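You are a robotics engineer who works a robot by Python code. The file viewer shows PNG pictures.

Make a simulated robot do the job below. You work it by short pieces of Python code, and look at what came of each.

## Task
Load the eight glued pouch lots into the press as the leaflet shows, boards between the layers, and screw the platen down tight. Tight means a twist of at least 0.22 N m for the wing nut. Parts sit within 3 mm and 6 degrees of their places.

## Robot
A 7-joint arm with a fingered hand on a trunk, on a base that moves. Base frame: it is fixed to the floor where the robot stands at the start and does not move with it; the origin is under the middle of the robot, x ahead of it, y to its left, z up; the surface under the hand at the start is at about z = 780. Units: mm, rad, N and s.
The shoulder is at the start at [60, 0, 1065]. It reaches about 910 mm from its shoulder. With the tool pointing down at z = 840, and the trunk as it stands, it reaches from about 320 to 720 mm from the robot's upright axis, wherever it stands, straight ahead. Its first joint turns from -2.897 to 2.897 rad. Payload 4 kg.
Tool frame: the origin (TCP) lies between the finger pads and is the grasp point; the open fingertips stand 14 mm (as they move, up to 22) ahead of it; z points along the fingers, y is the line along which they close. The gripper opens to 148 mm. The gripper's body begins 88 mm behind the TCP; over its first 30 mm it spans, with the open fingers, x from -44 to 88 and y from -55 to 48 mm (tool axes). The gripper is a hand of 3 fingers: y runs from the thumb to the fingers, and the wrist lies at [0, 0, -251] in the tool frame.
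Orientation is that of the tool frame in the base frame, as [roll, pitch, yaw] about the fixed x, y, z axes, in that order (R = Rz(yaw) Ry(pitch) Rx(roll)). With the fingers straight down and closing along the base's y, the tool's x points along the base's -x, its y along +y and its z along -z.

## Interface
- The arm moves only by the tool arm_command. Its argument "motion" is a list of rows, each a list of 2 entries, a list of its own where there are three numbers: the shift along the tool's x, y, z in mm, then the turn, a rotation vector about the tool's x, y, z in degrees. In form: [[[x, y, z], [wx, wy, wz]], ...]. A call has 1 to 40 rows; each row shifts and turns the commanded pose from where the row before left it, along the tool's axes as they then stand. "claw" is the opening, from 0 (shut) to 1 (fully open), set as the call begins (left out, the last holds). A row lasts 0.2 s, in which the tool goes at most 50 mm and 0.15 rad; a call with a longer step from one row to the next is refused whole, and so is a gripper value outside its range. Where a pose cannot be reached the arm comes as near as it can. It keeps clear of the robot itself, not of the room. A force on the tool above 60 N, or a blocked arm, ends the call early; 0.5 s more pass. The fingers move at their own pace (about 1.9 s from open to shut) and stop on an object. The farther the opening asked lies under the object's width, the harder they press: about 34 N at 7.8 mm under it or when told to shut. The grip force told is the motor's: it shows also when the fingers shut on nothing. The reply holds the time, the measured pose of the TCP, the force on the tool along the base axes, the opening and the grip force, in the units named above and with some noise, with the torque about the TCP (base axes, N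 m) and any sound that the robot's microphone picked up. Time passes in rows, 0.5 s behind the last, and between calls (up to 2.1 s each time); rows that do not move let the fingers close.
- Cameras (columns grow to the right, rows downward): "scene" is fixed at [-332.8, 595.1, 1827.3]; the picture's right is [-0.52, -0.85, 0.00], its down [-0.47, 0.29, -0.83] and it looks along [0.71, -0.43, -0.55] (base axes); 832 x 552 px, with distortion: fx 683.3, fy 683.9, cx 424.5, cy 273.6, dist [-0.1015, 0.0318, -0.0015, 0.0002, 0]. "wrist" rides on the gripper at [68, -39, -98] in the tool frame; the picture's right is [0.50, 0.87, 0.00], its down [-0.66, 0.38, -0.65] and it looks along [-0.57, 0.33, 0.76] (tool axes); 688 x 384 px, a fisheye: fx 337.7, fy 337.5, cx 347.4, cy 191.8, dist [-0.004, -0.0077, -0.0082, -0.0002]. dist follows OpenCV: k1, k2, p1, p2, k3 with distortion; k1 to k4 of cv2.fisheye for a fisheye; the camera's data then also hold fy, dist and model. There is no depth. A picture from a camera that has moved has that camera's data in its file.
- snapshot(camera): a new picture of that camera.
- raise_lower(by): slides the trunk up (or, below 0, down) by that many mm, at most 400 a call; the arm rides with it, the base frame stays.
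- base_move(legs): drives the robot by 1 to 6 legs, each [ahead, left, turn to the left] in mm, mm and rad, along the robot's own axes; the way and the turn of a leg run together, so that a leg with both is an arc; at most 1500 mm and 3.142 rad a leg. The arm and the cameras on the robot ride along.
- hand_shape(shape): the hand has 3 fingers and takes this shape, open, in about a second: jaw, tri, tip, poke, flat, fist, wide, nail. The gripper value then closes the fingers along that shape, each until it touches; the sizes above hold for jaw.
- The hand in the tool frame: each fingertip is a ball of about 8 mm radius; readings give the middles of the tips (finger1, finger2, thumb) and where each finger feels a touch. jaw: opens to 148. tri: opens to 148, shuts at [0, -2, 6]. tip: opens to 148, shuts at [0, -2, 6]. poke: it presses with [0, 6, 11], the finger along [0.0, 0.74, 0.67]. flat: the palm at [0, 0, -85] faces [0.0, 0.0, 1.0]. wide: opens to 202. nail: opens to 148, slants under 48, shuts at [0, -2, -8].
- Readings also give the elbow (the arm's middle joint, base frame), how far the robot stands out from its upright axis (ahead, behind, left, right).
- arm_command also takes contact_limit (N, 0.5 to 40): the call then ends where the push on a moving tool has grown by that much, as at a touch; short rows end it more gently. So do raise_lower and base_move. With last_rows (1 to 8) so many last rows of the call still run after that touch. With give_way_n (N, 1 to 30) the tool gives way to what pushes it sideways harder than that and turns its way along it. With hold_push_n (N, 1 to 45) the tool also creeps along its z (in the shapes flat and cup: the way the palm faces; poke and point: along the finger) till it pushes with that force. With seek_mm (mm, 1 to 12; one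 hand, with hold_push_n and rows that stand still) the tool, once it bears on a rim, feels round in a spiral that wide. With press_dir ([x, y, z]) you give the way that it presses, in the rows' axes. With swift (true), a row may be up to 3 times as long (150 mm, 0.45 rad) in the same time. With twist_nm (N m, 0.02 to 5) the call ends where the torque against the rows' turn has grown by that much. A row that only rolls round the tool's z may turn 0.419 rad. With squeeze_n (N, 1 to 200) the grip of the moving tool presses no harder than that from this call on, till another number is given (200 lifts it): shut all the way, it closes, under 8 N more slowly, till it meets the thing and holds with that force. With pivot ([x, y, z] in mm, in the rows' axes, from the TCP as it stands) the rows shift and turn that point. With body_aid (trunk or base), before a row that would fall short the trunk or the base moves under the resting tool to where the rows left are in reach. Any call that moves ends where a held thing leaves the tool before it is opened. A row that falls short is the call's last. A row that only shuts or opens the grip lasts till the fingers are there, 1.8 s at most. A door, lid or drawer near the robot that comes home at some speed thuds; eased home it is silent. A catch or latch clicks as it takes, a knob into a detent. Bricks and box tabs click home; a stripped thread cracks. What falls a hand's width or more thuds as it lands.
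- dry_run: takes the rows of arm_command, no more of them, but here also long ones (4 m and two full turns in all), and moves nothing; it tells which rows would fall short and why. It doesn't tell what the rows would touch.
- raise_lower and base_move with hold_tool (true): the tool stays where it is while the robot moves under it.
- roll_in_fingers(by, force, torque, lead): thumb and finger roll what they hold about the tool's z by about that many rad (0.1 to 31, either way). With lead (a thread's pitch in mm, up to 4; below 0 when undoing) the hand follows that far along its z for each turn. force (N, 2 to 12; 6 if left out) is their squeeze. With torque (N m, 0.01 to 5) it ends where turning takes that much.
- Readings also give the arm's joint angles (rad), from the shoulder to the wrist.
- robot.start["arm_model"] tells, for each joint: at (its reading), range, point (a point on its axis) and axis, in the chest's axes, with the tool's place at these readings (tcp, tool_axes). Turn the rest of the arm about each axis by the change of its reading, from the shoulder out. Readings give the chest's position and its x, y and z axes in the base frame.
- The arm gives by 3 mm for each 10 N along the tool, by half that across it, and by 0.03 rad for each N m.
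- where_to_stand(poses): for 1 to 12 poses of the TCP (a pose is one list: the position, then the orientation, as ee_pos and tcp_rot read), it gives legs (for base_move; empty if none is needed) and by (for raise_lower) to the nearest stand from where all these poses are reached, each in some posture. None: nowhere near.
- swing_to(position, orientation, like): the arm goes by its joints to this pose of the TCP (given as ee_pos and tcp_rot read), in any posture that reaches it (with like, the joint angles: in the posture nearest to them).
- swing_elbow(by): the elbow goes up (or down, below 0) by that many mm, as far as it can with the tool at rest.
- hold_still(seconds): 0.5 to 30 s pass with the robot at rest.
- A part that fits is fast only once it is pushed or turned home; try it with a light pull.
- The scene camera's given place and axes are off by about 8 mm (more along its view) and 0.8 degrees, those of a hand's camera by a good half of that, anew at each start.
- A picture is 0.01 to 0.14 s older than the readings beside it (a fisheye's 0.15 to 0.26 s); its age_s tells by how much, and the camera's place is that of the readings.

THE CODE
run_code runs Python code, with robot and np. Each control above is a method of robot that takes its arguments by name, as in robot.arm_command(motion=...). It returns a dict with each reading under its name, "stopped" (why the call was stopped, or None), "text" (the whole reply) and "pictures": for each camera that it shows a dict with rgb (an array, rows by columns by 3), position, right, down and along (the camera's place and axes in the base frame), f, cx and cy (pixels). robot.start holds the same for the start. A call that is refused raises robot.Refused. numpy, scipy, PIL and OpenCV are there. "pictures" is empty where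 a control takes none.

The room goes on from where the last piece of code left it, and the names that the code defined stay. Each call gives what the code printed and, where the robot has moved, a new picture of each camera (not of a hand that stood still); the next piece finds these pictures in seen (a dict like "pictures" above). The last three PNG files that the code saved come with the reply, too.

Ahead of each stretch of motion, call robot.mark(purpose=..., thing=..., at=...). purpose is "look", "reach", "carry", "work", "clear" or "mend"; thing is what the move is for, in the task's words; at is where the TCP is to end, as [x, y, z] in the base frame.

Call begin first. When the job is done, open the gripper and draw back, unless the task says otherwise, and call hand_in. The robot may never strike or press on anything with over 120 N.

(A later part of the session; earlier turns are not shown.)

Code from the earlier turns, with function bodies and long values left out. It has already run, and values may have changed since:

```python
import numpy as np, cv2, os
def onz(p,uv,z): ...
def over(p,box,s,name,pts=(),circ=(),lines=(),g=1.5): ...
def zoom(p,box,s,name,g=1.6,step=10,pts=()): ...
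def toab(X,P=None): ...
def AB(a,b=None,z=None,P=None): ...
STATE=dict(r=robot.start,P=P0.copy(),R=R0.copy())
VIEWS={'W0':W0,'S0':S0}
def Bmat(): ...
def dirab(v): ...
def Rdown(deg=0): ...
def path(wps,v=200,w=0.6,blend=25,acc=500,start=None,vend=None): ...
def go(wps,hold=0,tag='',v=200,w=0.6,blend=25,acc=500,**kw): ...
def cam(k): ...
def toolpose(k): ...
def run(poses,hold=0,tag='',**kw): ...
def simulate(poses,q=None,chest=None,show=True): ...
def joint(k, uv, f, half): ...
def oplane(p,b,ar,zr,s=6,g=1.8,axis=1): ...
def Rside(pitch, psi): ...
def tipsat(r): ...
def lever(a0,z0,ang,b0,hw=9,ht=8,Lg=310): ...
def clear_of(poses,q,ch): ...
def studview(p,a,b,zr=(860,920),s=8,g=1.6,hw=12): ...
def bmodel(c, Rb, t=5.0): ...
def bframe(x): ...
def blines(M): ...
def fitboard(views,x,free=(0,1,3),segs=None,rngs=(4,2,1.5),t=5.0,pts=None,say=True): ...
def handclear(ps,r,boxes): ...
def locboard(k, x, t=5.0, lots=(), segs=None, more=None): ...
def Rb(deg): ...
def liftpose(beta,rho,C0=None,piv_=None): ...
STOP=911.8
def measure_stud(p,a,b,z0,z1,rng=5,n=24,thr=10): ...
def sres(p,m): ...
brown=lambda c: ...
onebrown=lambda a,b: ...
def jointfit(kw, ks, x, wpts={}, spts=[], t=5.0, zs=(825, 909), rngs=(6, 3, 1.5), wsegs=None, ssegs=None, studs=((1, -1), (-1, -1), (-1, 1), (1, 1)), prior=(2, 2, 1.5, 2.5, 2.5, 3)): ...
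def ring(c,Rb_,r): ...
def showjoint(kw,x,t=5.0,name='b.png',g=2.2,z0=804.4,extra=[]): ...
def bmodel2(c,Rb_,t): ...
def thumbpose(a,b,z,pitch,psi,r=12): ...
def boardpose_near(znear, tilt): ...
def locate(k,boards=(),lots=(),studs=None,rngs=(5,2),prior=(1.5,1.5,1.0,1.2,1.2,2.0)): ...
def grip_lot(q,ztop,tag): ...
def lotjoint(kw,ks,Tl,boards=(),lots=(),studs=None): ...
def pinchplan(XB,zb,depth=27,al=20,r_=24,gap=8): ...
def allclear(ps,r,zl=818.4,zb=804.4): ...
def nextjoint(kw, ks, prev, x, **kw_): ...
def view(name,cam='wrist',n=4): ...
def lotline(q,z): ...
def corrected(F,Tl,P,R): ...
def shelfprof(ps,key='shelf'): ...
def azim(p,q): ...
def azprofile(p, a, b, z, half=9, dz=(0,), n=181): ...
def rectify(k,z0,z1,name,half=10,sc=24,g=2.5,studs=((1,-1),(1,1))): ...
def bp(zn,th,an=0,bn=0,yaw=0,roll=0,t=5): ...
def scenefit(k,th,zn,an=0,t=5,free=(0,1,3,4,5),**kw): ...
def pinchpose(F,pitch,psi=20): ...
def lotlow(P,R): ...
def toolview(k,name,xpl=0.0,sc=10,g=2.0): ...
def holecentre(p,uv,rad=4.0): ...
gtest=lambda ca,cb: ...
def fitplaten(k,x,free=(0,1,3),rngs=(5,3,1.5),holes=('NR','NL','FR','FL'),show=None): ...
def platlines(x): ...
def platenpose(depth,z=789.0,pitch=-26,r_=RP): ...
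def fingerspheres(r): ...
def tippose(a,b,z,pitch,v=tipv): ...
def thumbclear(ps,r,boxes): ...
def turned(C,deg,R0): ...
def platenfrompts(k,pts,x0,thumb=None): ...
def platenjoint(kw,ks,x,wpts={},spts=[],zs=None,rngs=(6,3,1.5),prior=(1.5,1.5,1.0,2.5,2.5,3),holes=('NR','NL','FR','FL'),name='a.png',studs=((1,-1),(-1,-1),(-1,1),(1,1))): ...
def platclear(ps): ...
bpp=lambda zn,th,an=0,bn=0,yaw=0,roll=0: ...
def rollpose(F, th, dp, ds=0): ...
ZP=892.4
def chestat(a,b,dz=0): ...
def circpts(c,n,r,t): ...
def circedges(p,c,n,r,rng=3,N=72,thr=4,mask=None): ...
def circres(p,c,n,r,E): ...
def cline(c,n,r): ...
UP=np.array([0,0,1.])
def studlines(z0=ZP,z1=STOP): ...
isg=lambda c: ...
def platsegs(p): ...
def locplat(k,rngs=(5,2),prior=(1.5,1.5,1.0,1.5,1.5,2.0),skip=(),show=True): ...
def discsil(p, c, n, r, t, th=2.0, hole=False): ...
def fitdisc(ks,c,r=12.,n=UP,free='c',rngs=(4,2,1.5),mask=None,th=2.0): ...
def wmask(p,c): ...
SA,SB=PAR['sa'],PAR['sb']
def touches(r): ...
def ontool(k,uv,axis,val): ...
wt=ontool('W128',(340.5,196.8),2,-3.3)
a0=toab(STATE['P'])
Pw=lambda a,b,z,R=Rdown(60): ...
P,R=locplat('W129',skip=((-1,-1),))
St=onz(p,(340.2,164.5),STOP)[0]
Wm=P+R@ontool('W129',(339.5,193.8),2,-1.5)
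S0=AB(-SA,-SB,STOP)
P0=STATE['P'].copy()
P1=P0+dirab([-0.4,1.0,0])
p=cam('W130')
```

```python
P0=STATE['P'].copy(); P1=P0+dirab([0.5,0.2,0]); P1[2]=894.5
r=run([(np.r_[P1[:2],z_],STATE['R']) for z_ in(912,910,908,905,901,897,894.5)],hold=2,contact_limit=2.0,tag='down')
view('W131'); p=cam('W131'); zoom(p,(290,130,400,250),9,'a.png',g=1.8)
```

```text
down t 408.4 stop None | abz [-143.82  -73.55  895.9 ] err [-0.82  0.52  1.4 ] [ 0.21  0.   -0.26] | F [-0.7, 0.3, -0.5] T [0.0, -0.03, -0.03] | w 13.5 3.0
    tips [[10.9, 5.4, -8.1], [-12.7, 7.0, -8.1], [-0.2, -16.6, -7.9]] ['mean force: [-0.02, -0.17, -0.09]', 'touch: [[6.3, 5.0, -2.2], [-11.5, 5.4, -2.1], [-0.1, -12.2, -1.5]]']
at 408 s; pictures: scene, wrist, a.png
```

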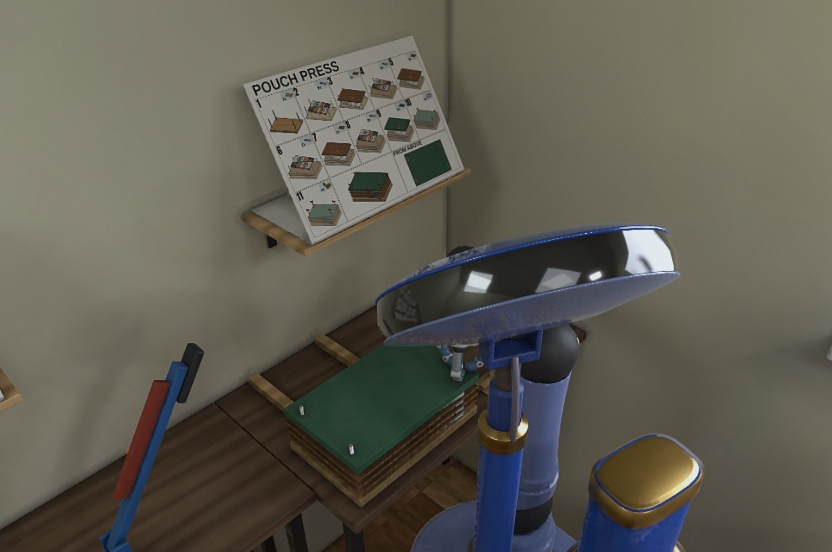

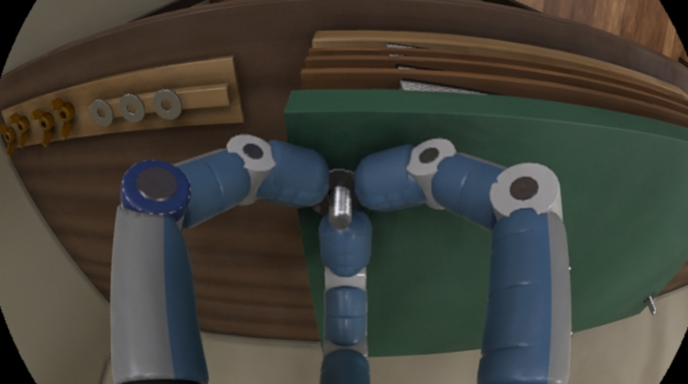

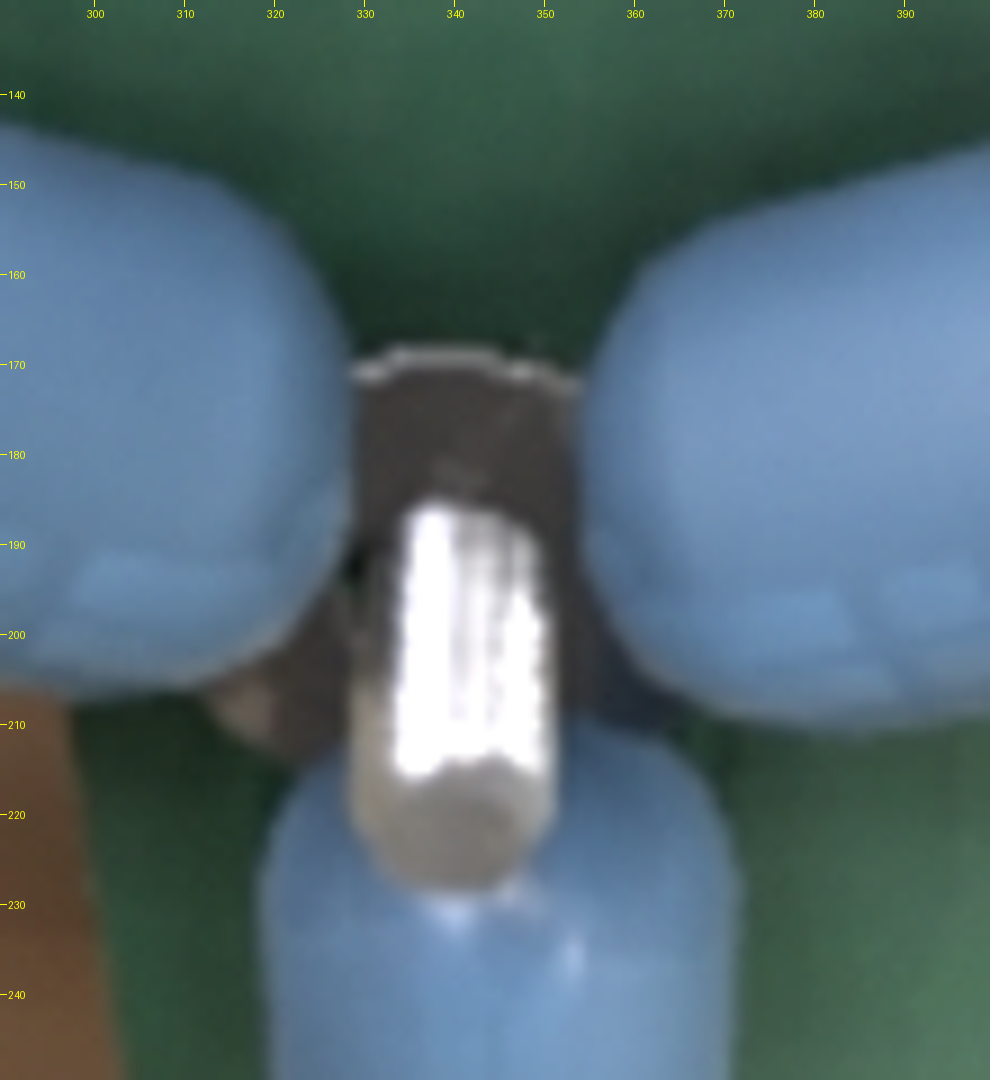

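```python
def leave_and_go(nxt,name,R=Rdown(60),claw=0.30,zl=825,ztop=932):
    P0=STATE['P'].copy(); a0=toab(P0)
    robot.mark(purpose='clear',thing='washer',at=[float(v) for v in AB(a0[0],a0[1],ztop)])
    r=run([(P0,STATE['R'])]*3+[(P0+[0,0,h],STATE['R']) for h in(4,14)],claw=claw,tag='open')
    robot.mark(purpose='reach',thing=name,at=[float(v) for v in AB(nxt[0],nxt[1],790)])
    return go([(AB(a0[0],a0[1],ztop+6),None),(AB(min(nxt[0]+25,-245),nxt[1],ztop+2),R),(AB(nxt[0],nxt[1],880),R),(AB(nxt[0],nxt[1],zl),R)],v=170,blend=18,hold=3,tag='to '+name)
r=leave_and_go((-271.8,-69),'second washer')
view('W132'); view('S132','scene'); p=cam('W132'); P,R=toolpose('W132')
c,_,_=fitdisc(['W132'],AB(-272.3,-63.5,793.6),12.,free='xy',th=1.5); print('rel',toab(c)-toab(P),toab(P))
over(p,(230,100,470,280),5,'a.png',lines=[cline(c,UP,12),cline(c,UP,4.5)],g=1.6); zoom(p,(540,200,688,384),6,'b.png')
```

```text
open t 410.8 stop None | abz [-142.94  -73.72  907.8 ] err [-1.22  1.32 -0.7 ] [ 0.18 -0.11 -0.26] | F [-0.1, -0.6, -0.8] T [-0.02, 0.02, 0.03] | w 43.3 0.1
    tips [[25.5, 15.9, -8.3], [-27.6, 14.8, -7.9], [0.3, -30.1, -8.2]] []
to second washer t 413.2 stop None | abz [-269.99  -68.98  824.2 ] err [-0.46  1.75 -0.8 ] [ 0.32 -0.03 -0.26] | F [0.5, -0.2, 0.1] T [0.0, -0.01, -0.02] | w 43.3 0.1
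    tips [[25.5, 15.9, -8.3], [-27.6, 14.8, -7.9], [0.3, -30.1, -8.2]] ['mean force: [0.01, -0.2, -0.12]']
disc [-273.18  -61.8   793.6 ] r 12.0 tilt [0. 0.] res 0.29 89
rel [ -1.97   7.42 -29.16] [-271.22  -69.22  822.76]
at 413 s; pictures: scene, wrist, a.png, b.png
```

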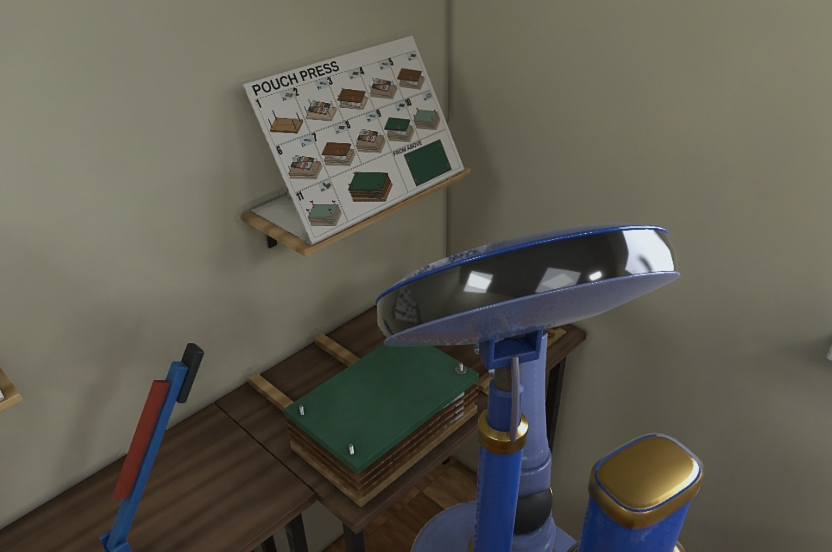

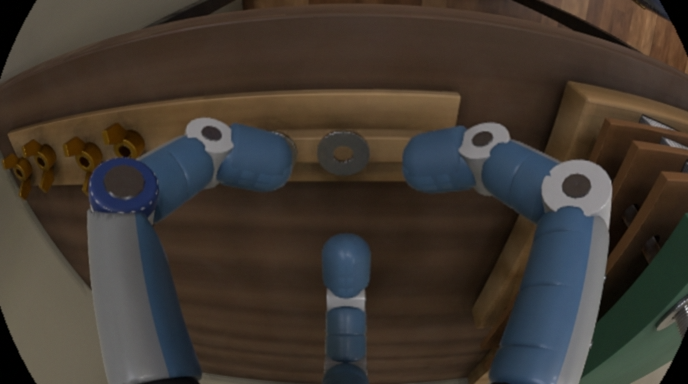

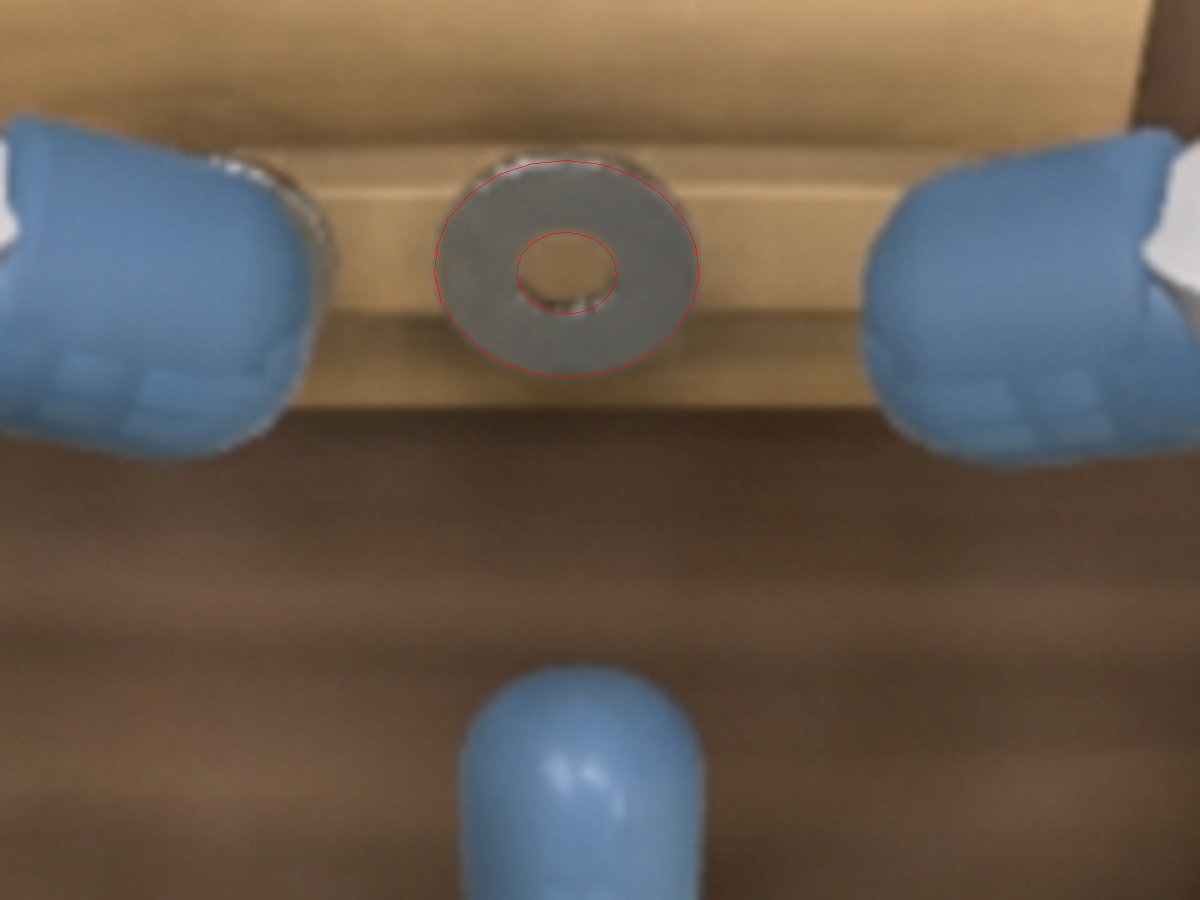

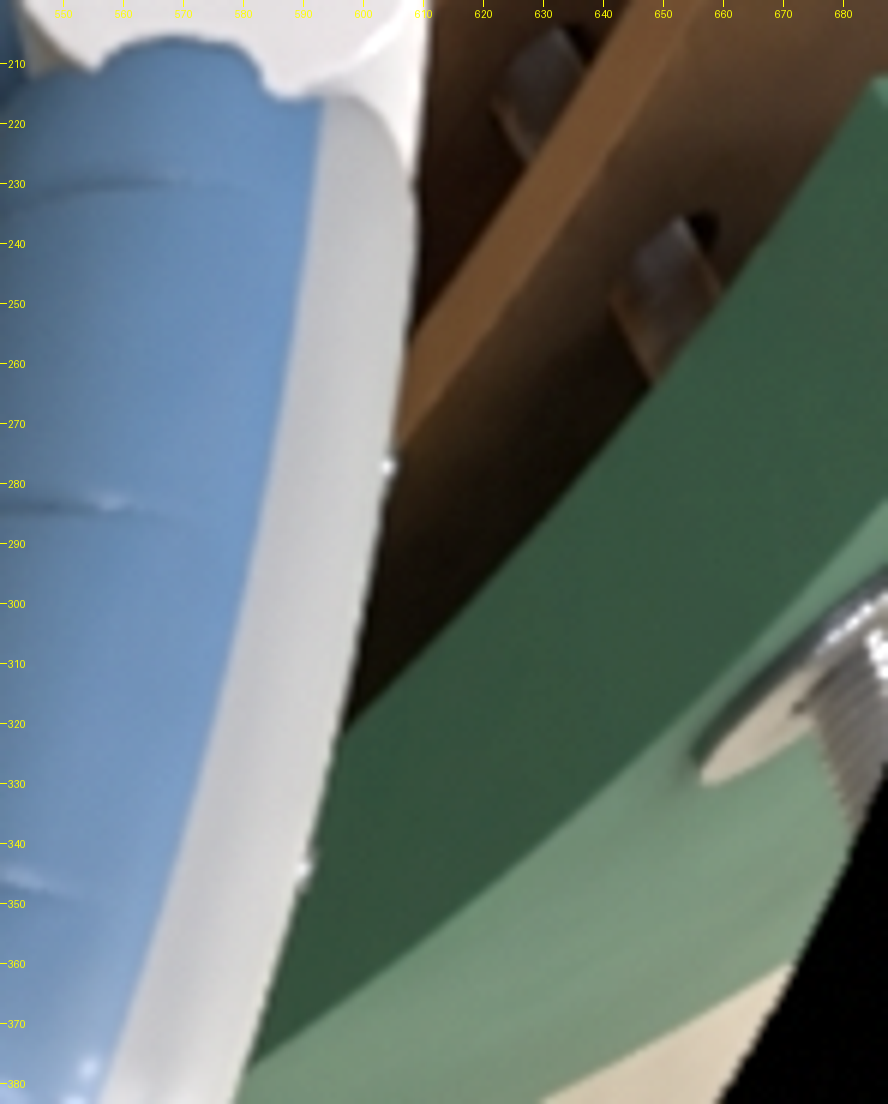

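```python
def wdown(k0,k1,zc=789.7,h=6.0):
    p=cam(k0); P,R=toolpose(k0); zt=0.5*(toab(P)[2]+STATE['r']['ee_pos'][2])-0.5
    c,_,_=fitdisc([k0],np.r_[(P+dirab([0,6,0]))[:2],toab(P)[2]-(zt-793.6)],12.,free='xy',th=1.5,rngs=(7,3,1.5)); rel_=toab(c)-toab(P)
    tgt=toab(STATE['P'])+[rel_[0]+0.5,rel_[1]-h,0]; tgt[2]=zc; print('rel',rel_,'tgt',tgt)
    r=go([(AB(tgt[0],tgt[1],zc+18),None),(AB(*tgt),None)],v=60,hold=3,contact_limit=3,tag='down')
    view(k1); p=cam(k1); P,R=toolpose(k1)
    c,_,_=fitdisc([k1],P+dirab([0,6,4.5]),12.,th=1.5); print('rel',toab(c)-toab(P),toab(P))
    over(p,(230,110,470,290),5,'a.png',lines=[cline(c,UP,12),cline(c,UP,4.5)],g=1.6); return toab(c)-toab(P)
rel_=wdown('W132','W133')
```

```text
disc [-273.2   -61.59  793.38] r 12.0 tilt [0. 0.] res 0.29 89
rel [ -1.99   7.63 -29.38] tgt [-273.29  -67.37  789.7 ]
down t 415.4 stop None | abz [-272.92  -68.54  788.1 ] err [-1.23  0.04 -1.6 ] [ 0.32 -0.03 -0.26] | F [1.0, 0.4, -0.2] T [0.0, -0.01, 0.06] | w 43.3 0.1
    tips [[25.5, 15.9, -8.3], [-27.6, 14.8, -7.9], [0.3, -30.1, -8.2]] ['mean force: [-0.43, 0.23, 0.03]']
disc [-272.73  -61.56  793.28] r 12.0 tilt [0. 0.] res 0.26 81
rel [0.6  7.14 5.47] [-273.33  -68.7   787.81]
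at 415 s; pictures: scene, wrist, a.png
```

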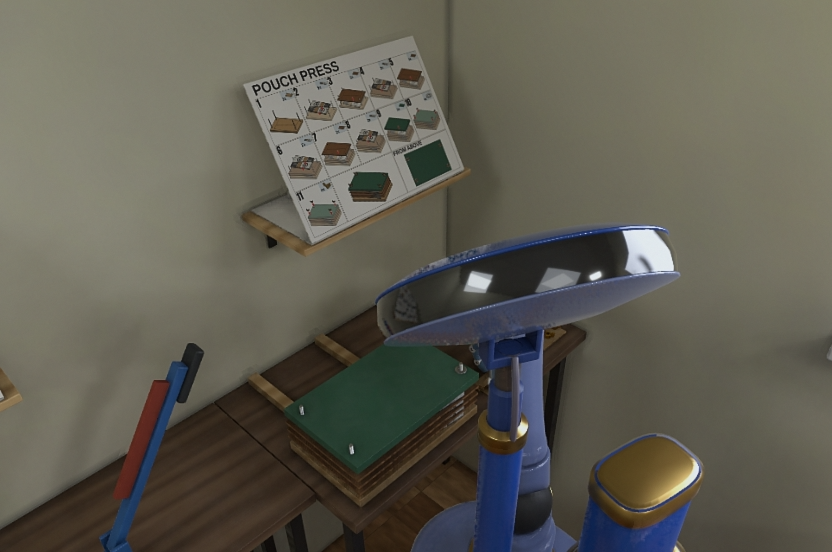

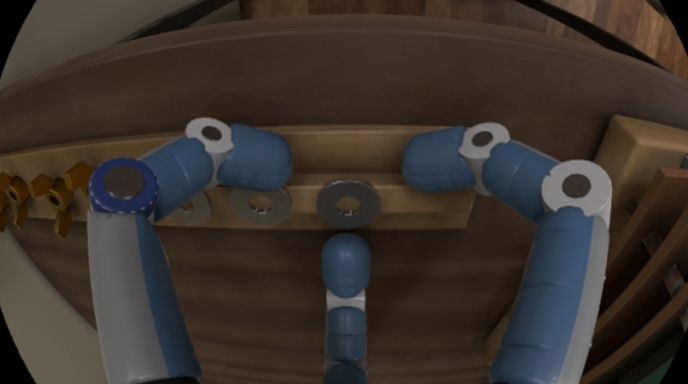

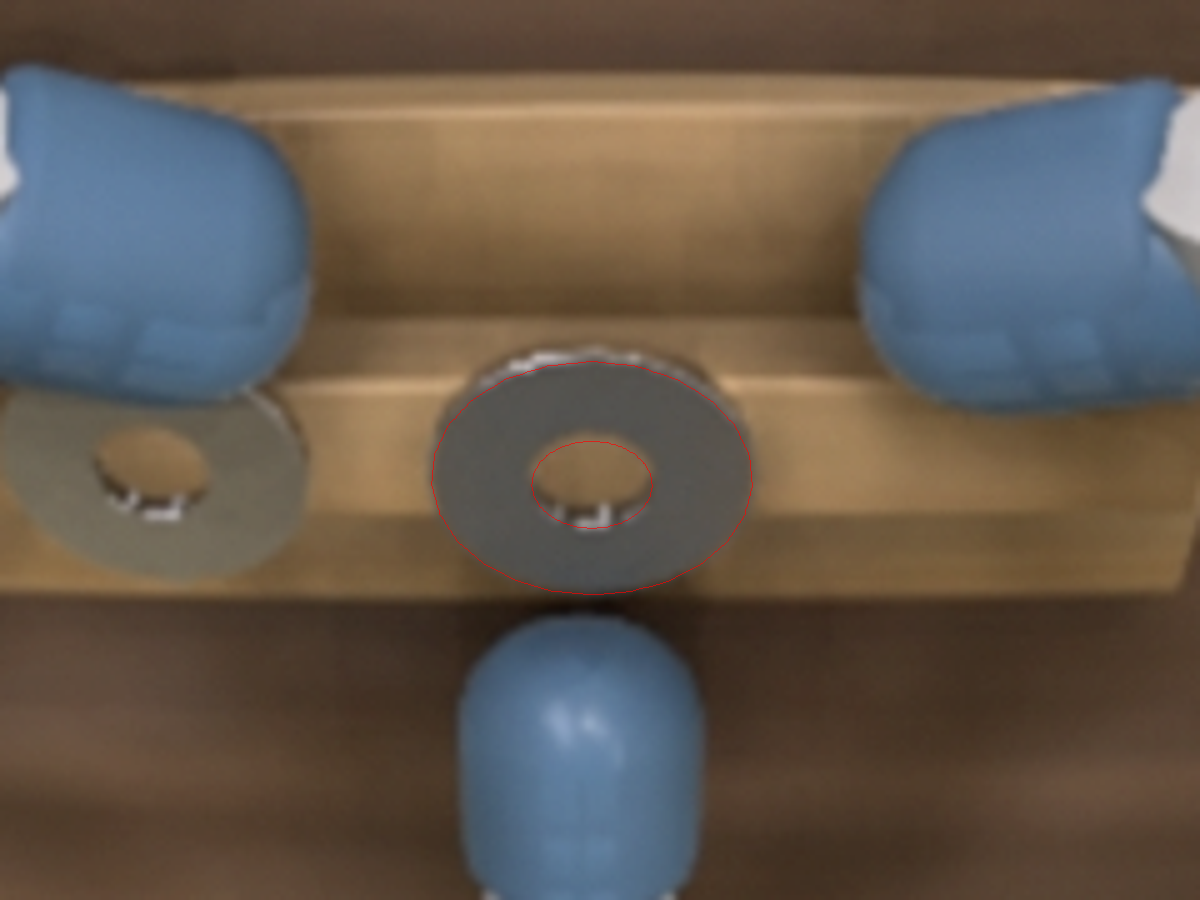

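```python
def wgrip(rel_,name,at,k):
    P0=STATE['P'].copy(); d=np.array([rel_[0]*0.6,rel_[1]-9.8,np.clip(rel_[2]-4.6,-1.5,1.5)]); print(d)
    r=run([(P0+dirab(d*0.5),STATE['R']),(P0+dirab(d),STATE['R'])],hold=6,claw=0.0,squeeze_n=5,tag='close')
    T=touches(r)
    if any(t is None for t in T) or np.hypot(*r['wrist_force'][:2])>4: print('not lifting')
    else:
        robot.mark(purpose='carry',thing=name,at=[float(v) for v in at]); P0=STATE['P'].copy()
        r=run([(P0+[0,0,h],STATE['R']) for h in(1,2,3.5,5,7,10,15,22,30)],tag='lift')
    view(k); zoom(cam(k),(270,120,430,260),7,'a.png',g=1.8); return r
r=wgrip(rel_,'second washer',AB(SA,SB,896),'W134')
```

```text
[ 0.36 -2.66  0.87]
close t 417.2 stop None | abz [-271.04  -70.83  790.7 ] err [-1.27  1.6   0.13] [ 0.14 -0.04 -0.2 ] | F [-0.3, 1.1, 2.7] T [-0.05, 0.02, 0.03] | w 19.1 4.8
    tips [[13.8, 6.8, -8.4], [-15.3, 8.3, -8.3], [-0.3, -17.0, -9.1]] ['mean force: [0.07, 0.06, 0.91]', 'touch: [[8.8, 5.8, -3.6], [-11.3, 5.1, -4.5], [0.3, -11.7, -4.1]]']
lift t 419.3 stop None | abz [-271.71  -69.14  820.4 ] err [ 0.53  1.4  -0.17] [ 0.13 -0.09 -0.2 ] | F [-0.4, -0.3, -0.6] T [0.02, 0.03, 0.01] | w 17.8 4.8
    tips [[11.4, 7.2, -8.6], [-14.6, 8.4, -9.2], [-0.3, -17.0, -9.1]] ['touch: [[8.0, 4.0, -2.2], [-11.6, 4.4, -2.0], [-0.6, -12.1, -2.8]]']
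at 419 s; pictures: scene, wrist, a.png
```

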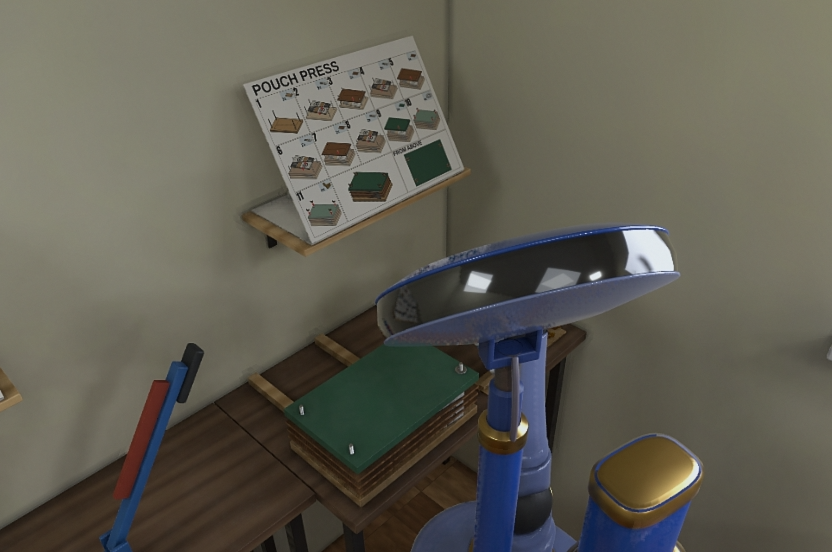

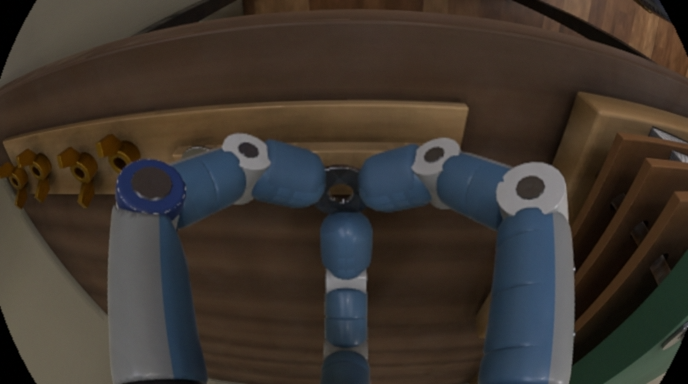

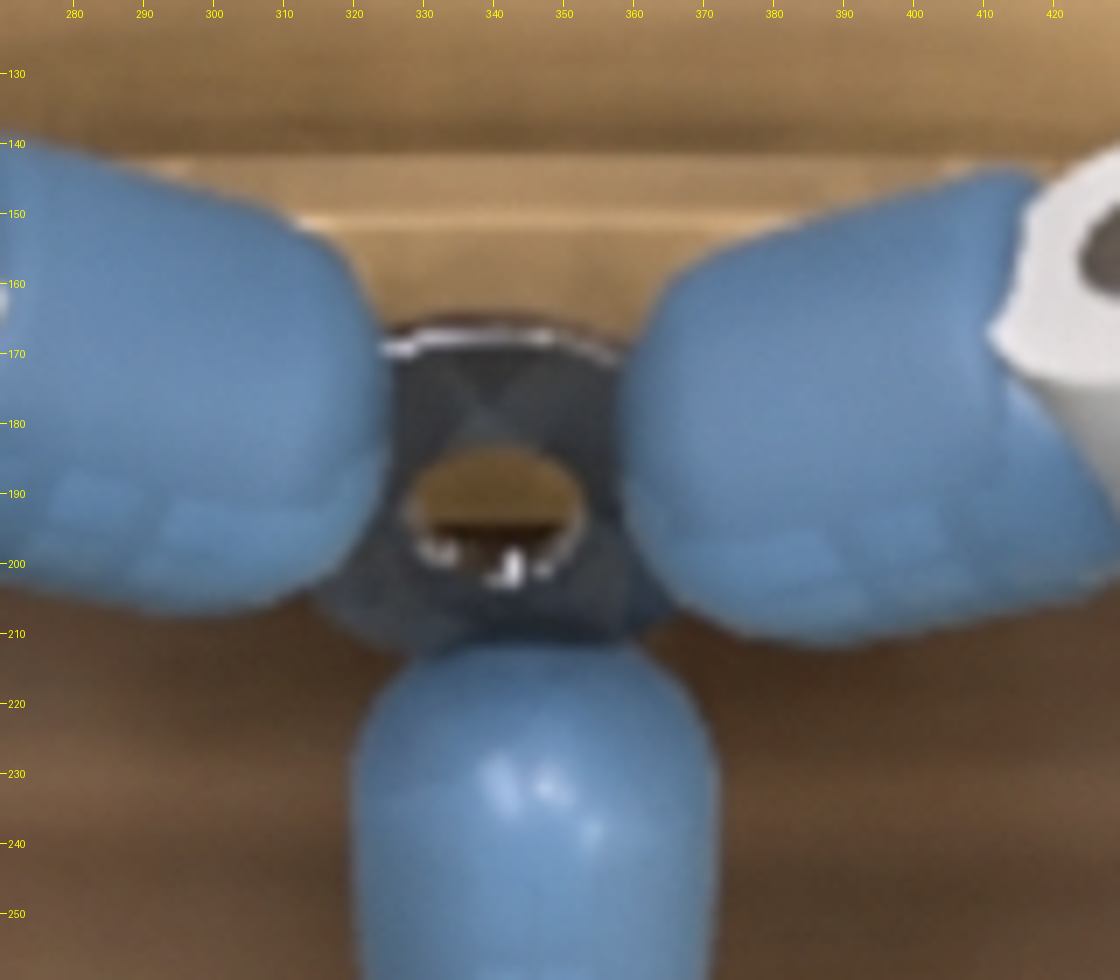

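```python
def wcarry(lens,i,j,k0,k1,R=Rdown(60),z=916.5):
    wt=ontool(k0,lens,2,-1.5); a0=toab(STATE['P']); Pw=lambda a,b,z:AB(a,b,z)-(R@wt)*[1,1,0]; print('wt',wt)
    ps=path([(AB(a0[0],a0[1],895),None),(AB(a0[0]+35,a0[1],942),None),(Pw(i*SA,j*SB,940),R),(Pw(i*SA,j*SB,z+3),R)],v=190,blend=18,acc=420)
    ps+=[(Pw(i*SA,j*SB,z+1),R),(Pw(i*SA,j*SB,z),R)]
    simulate(ps); r=run(ps,hold=3,tag='over')
    view(k1); zoom(cam(k1),(300,130,390,230),10,'a.png',g=1.8); return r
r=wcarry((340.5,191.8),1,1,'W134','W135')
```

```text
wt [-3.88 -0.24 -1.5 ]
ik err 0.2 limit gap 0.56 {'shelf': (43, 13, 24)} q [-0.33  0.22  0.31  1.55 -0.07  1.38 -0.67] elbow [  31. -236. 1191.]
over t 423.8 stop None | abz [150.24  66.   917.4 ] err [-1.04  1.1   0.9 ] [ 0.13 -0.09 -0.2 ] | F [0.1, 0.3, -0.6] T [0.0, 0.03, -0.01] | w 18.1 4.8
    tips [[12.3, 6.9, -9.3], [-13.2, 8.1, -9.3], [0.6, -18.6, -9.0]] ['mean force: [-0.15, 0.07, 0.05]', 'touch: [[9.3, 2.5, -2.7], [-11.3, 2.7, -3.1], [0.5, -14.0, -2.3]]']
at 424 s; pictures: scene, wrist, a.png
```

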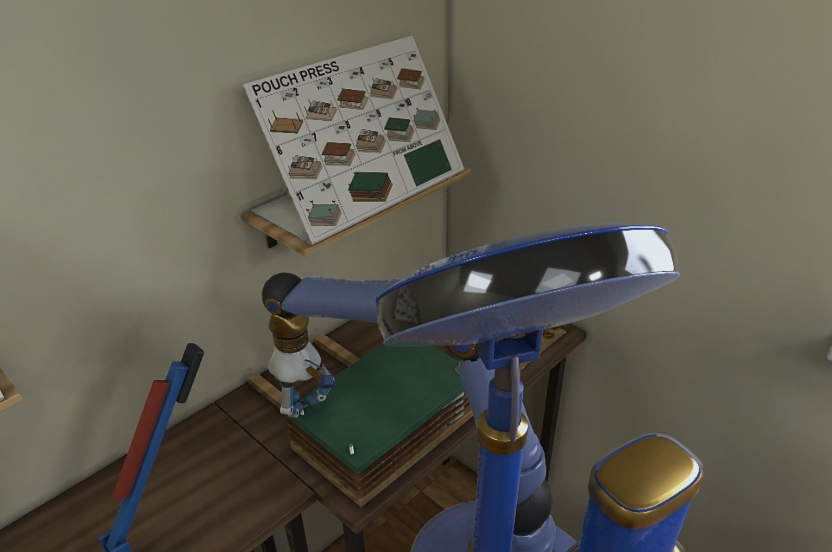

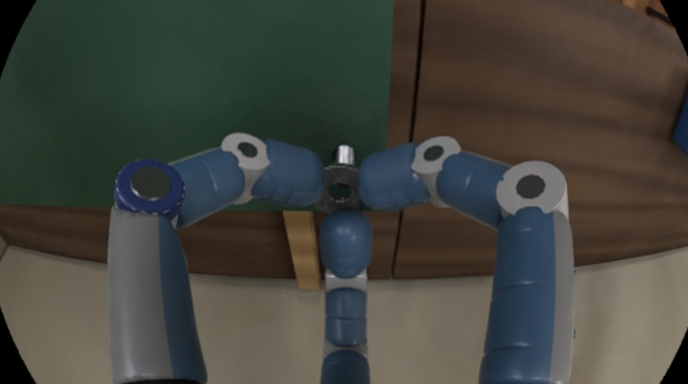

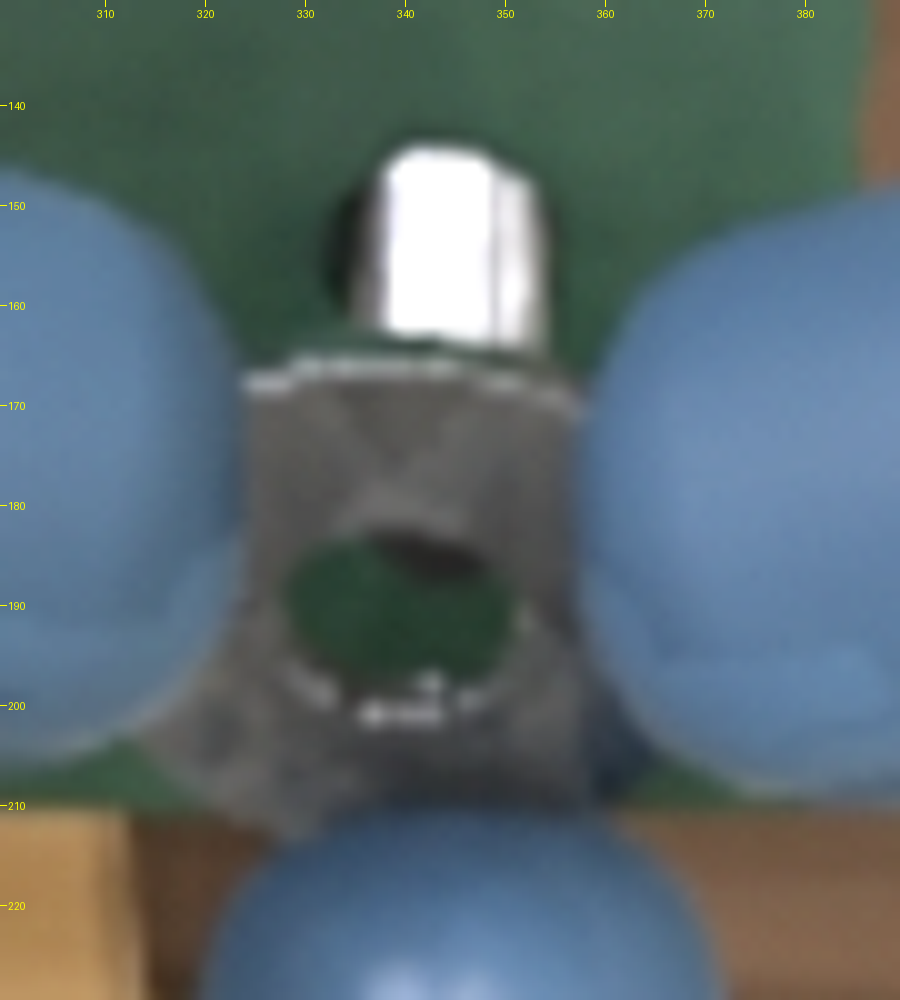

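```python
def woff(k,lens,top,zt=-1.7):
    P,R=toolpose(k); zc=0.5*(P[2]+VIEWS[k]['state']['ee_pos'][2]); p=cam(k)
    St=onz(p,top,STOP+P[2]-zc)[0]; W=P+R@ontool(k,lens,2,zt); d=toab(St)-toab(W); print('tool',toab(P),'z used',zc,'stud-washer',d); return d
def wlower(d,k,zend=894.3):
    P0=STATE['P'].copy(); P1=P0+dirab([d[0],d[1],0])
    r=run([(np.r_[P1[:2],z_],STATE['R']) for z_ in(P0[2]-0.5,914.5,913,911.5,910,908,905,901,897,zend)],hold=1,contact_limit=2.0,tag='down')
    view(k); zoom(cam(k),(290,130,400,250),8,'a.png',g=1.8); return r
d=woff('W135',(339.5,190.3),(343.8,181.2))
r=wlower(d,'W136')
```

```text
tool [148.83  65.61 916.9 ] z used 917.1491413949107 stud-washer [ 1.46  1.39 -7.04]
down t 425.8 stop stopped in row 7: the force on the tool changed by as much as was asked; the commanded pose now lies on the row's line, as far along as the tool got | abz [150.86  67.11 909.2 ] err [-1.09  0.22 14.9 ] [ 0.13 -0.09 -0.2 ] | F [0.8, -0.2, 0.5] T [-0.01, 0.03, -0.01] | w 18.5 5.2
    tips [[12.6, 6.3, -10.6], [-13.9, 7.5, -8.9], [0.6, -18.6, -9.0]] ['touch: [[9.0, 0.7, -3.1], [-10.7, 3.0, -3.1], [0.2, -14.5, -3.3]]', "stopped in row 7: the force on the tool changed by as much as was asked; the commanded pose now lies on the row's line, as far along as the tool got"]
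at 426 s; pictures: scene, wrist, a.png
```

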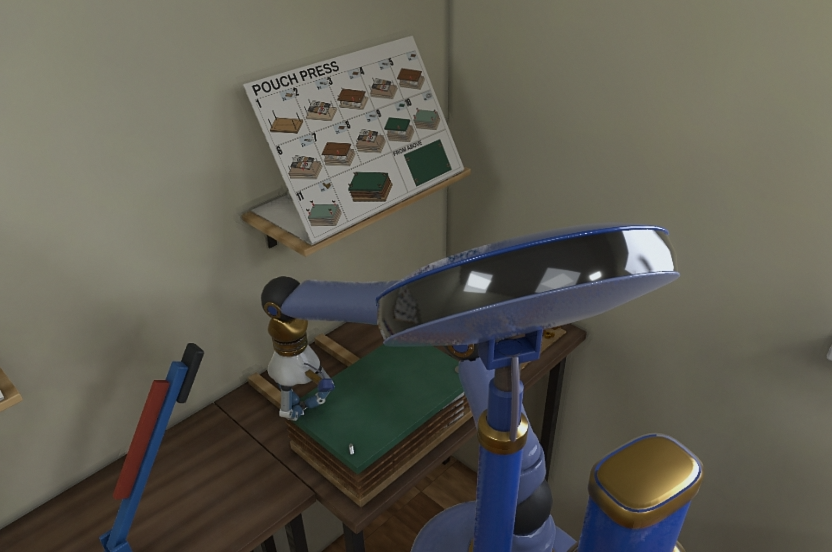

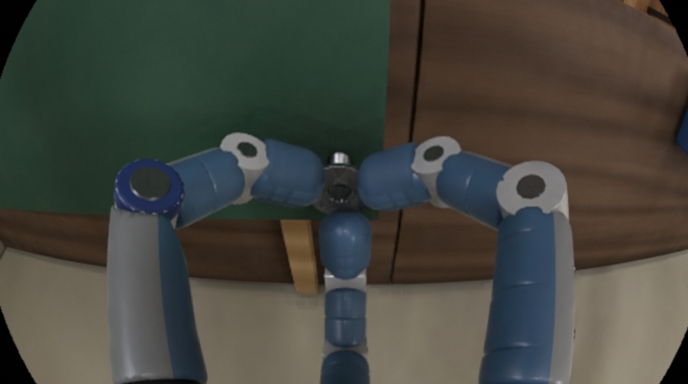

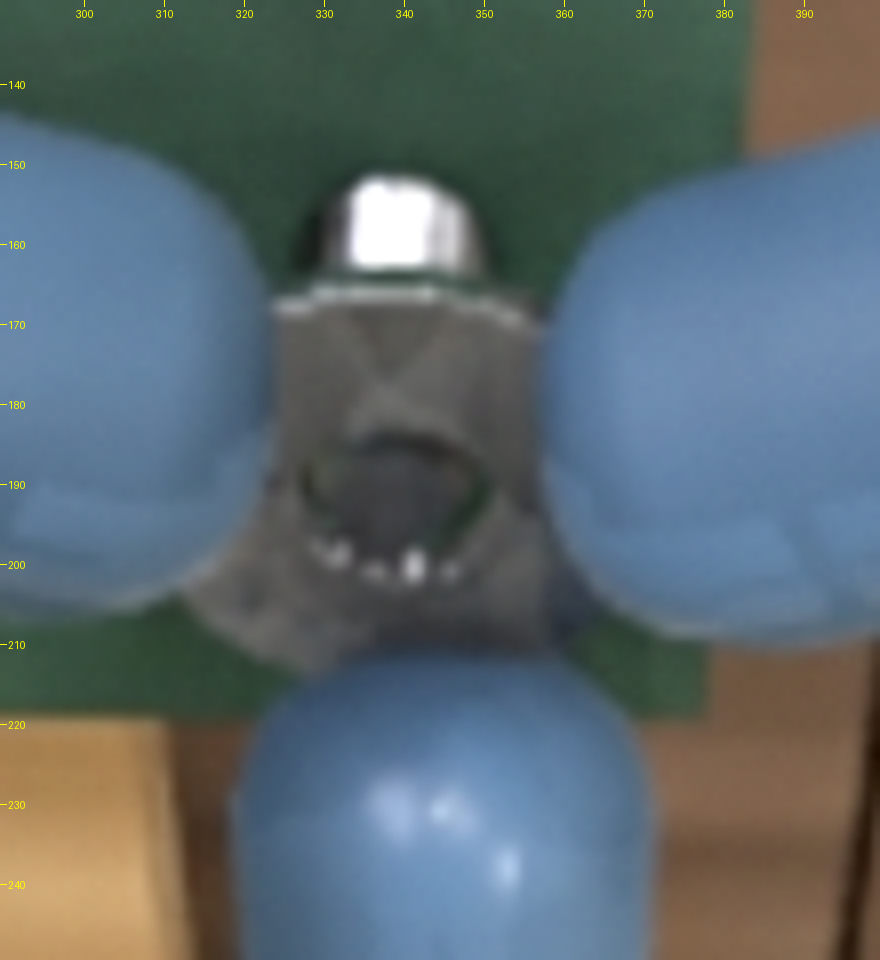

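```python
robot.mark(purpose='work',thing='second washer',at=[float(v) for v in np.r_[STATE['P'][:2],895]])
P0=STATE['P'].copy()
steps=[(-0.25,-0.2,-0.2),(-0.5,-0.4,-0.4),(-0.7,-0.55,-0.8),(-0.9,-0.7,-1.5),(-0.9,-0.7,-3),(-0.7,-0.5,-6),(-0.6,-0.4,-10),(-0.6,-0.4,-14)]
r=run([(P0+dirab(s),STATE['R']) for s in steps],hold=1,contact_limit=3.0,tag='ease')
view('W137'); zoom(cam('W137'),(290,130,400,250),8,'a.png',g=1.8)
```

```text
ease t 427.4 stop stopped in row 6: the force on the tool changed by as much as was asked; the commanded pose now lies on the row's line, as far along as the tool got | abz [150.56  67.44 909.  ] err [ 0.63  0.48 13.8 ] [0. 0. 0.] | F [1.5, 0.0, 2.1] T [-0.03, -0.02, 0.0] | w 18.1 4.7
    tips [[13.2, 6.0, -8.7], [-13.9, 7.5, -8.9], [0.6, -18.6, -9.0]] ['touch: [[9.3, 2.2, -3.4], [-11.4, 2.9, -2.8], [-0.6, -13.4, -3.3]]', "stopped in row 6: the force on the tool changed by as much as was asked; the commanded pose now lies on the row's line, as far along as the tool got"]
at 427 s; pictures: scene, wrist, a.png
```

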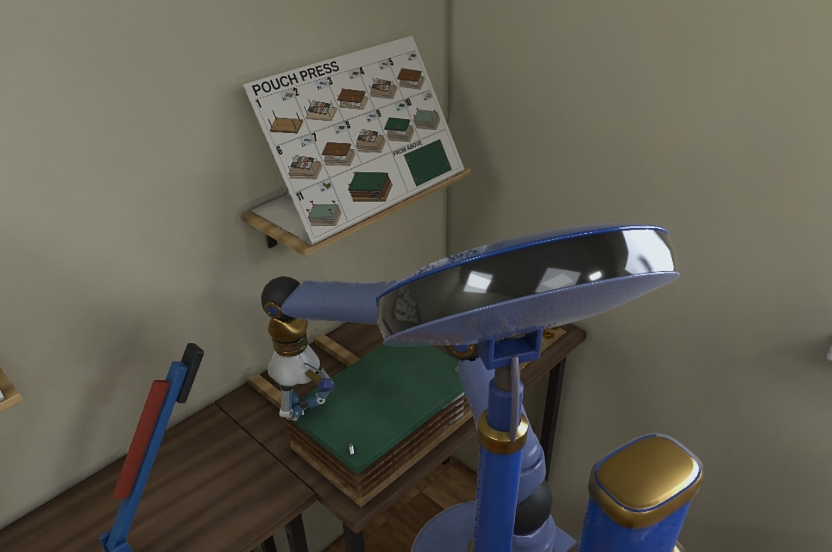

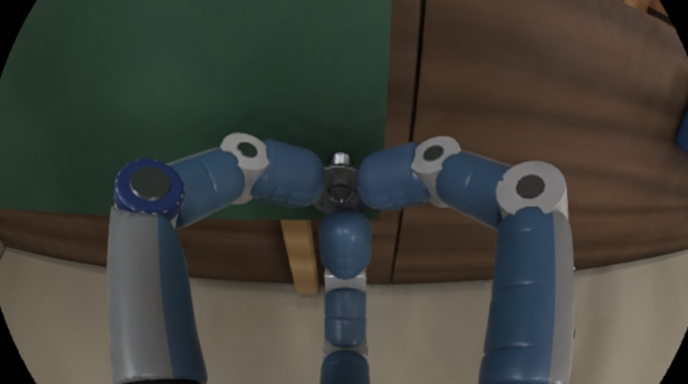

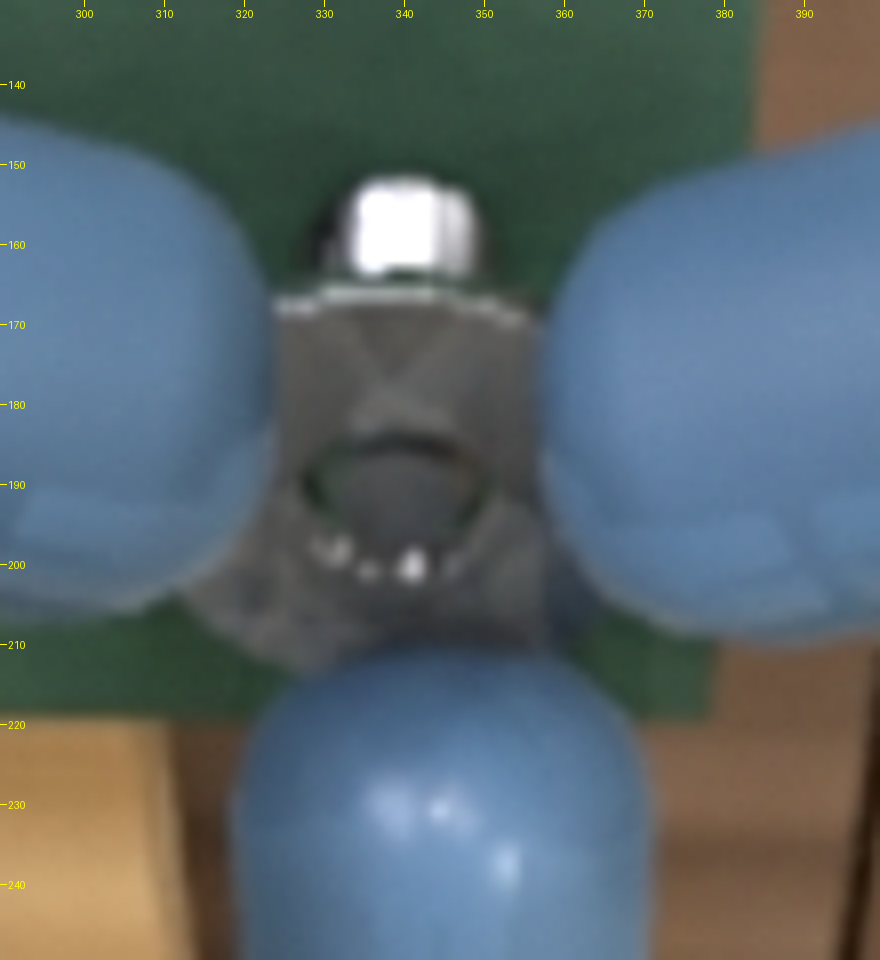

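```python
r=robot.hold_still(seconds=1.0); STATE['r']=r; print(Bmat().T@np.array(r['mean force']),r['wrist_torque'],toab(r['ee_pos']))
view('W138',n=8); P,R=locplat('W138',skip=((1,1),)); p=cam('W138')
zoom(p,(320,172,360,210),26,'a.png',g=2.6,step=5)
```

```text
[-0.17  0.85  1.35] [-0.02, -0.01, 0.03] [150.56  67.44 909.  ]
W138 [('cFR', 'cFL', 4, np.float64(-0.0))] 0  D [-0.29 -0.08 -0.14 -0.01  0.07 -0.01] tool [150.17  67.   908.51] vs cmd [-0.39 -0.44 -0.49] [ 0.18  0.07 -0.01]
at 428 s; pictures: scene, wrist, a.png
```

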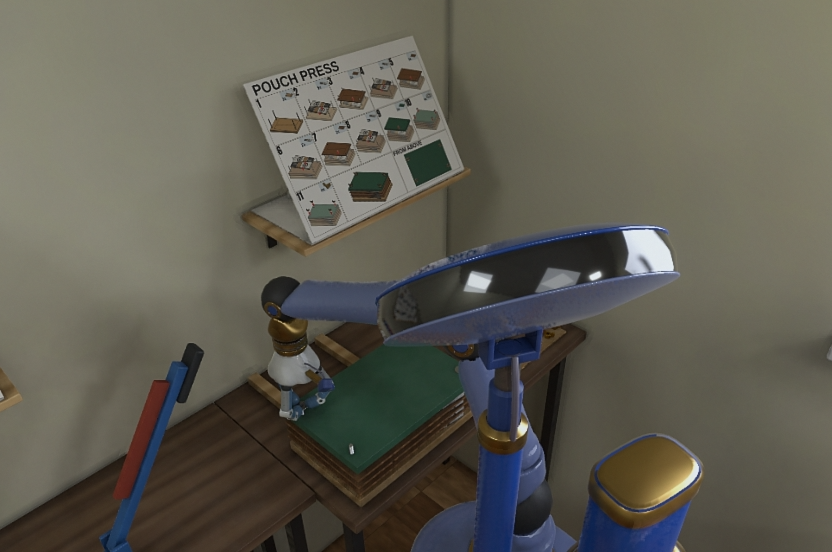

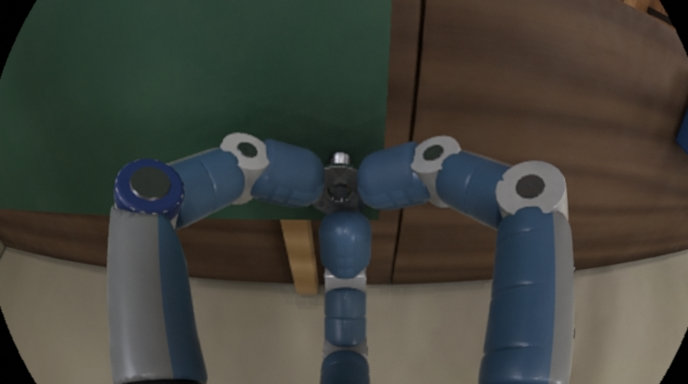

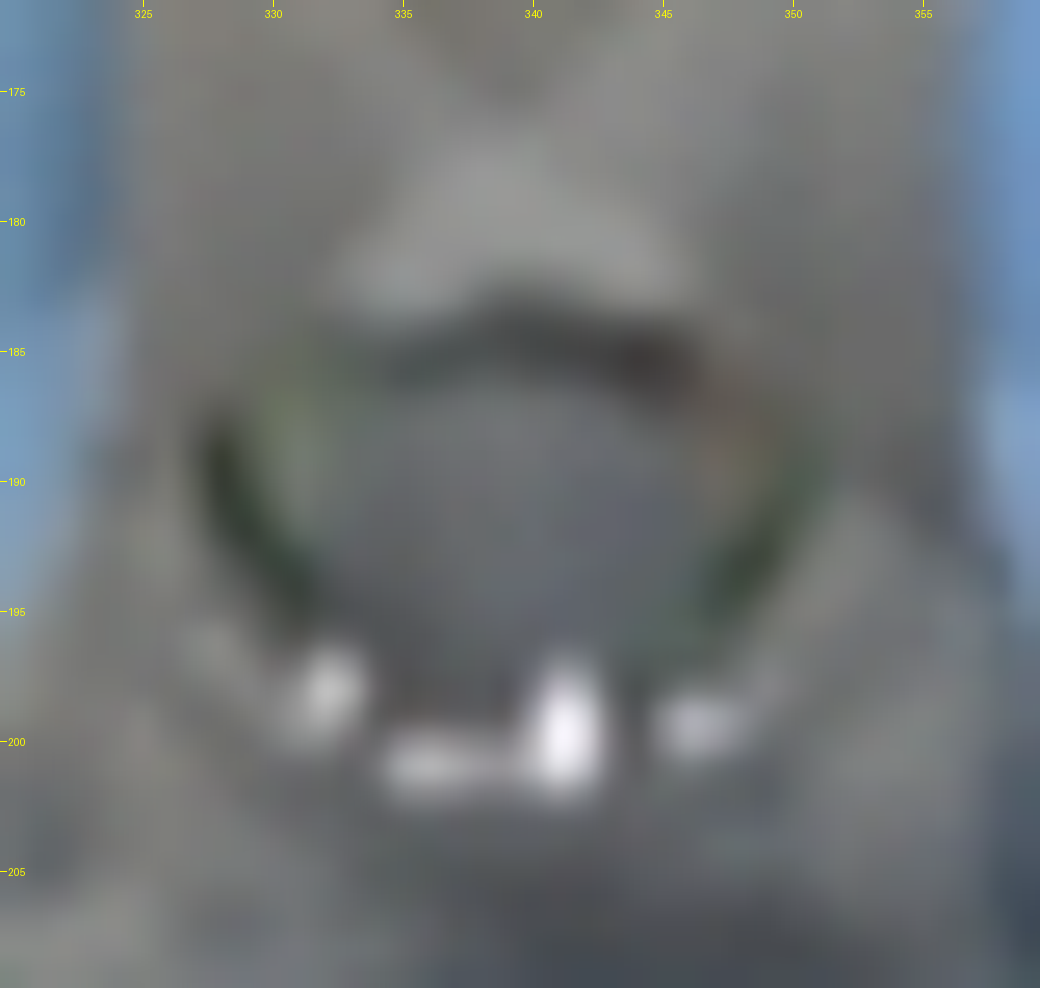

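```python
P0=STATE['P'].copy()
steps=[(0,0.5,0.1),(0,1.0,0),(0,1.3,-0.6),(0,1.4,-1.5),(0,1.4,-3),(0,1.3,-6),(0,1.2,-10),(0,1.2,-14)]
r=run([(P0+dirab(s),STATE['R']) for s in steps],hold=1,contact_limit=3.0,tag='ease')
view('W139'); zoom(cam('W139'),(290,130,400,250),8,'a.png',g=1.8)
```

```text
ease t 430.4 stop None | abz [150.38  68.84 894.6 ] err [ 0.24 -0.12 -0.4 ] [ 0.11 -0.03  0.11] | F [1.0, 2.6, 0.8] T [0.06, 0.0, 0.02] | w 17.7 5.1
    tips [[13.2, 6.0, -8.7], [-14.0, 7.8, -9.0], [0.6, -18.6, -9.0]] ['touch: [[8.7, 1.6, -3.0], [-11.1, 4.5, -3.0], [0.3, -13.5, -3.9]]']
at 430 s; pictures: scene, wrist, a.png
```

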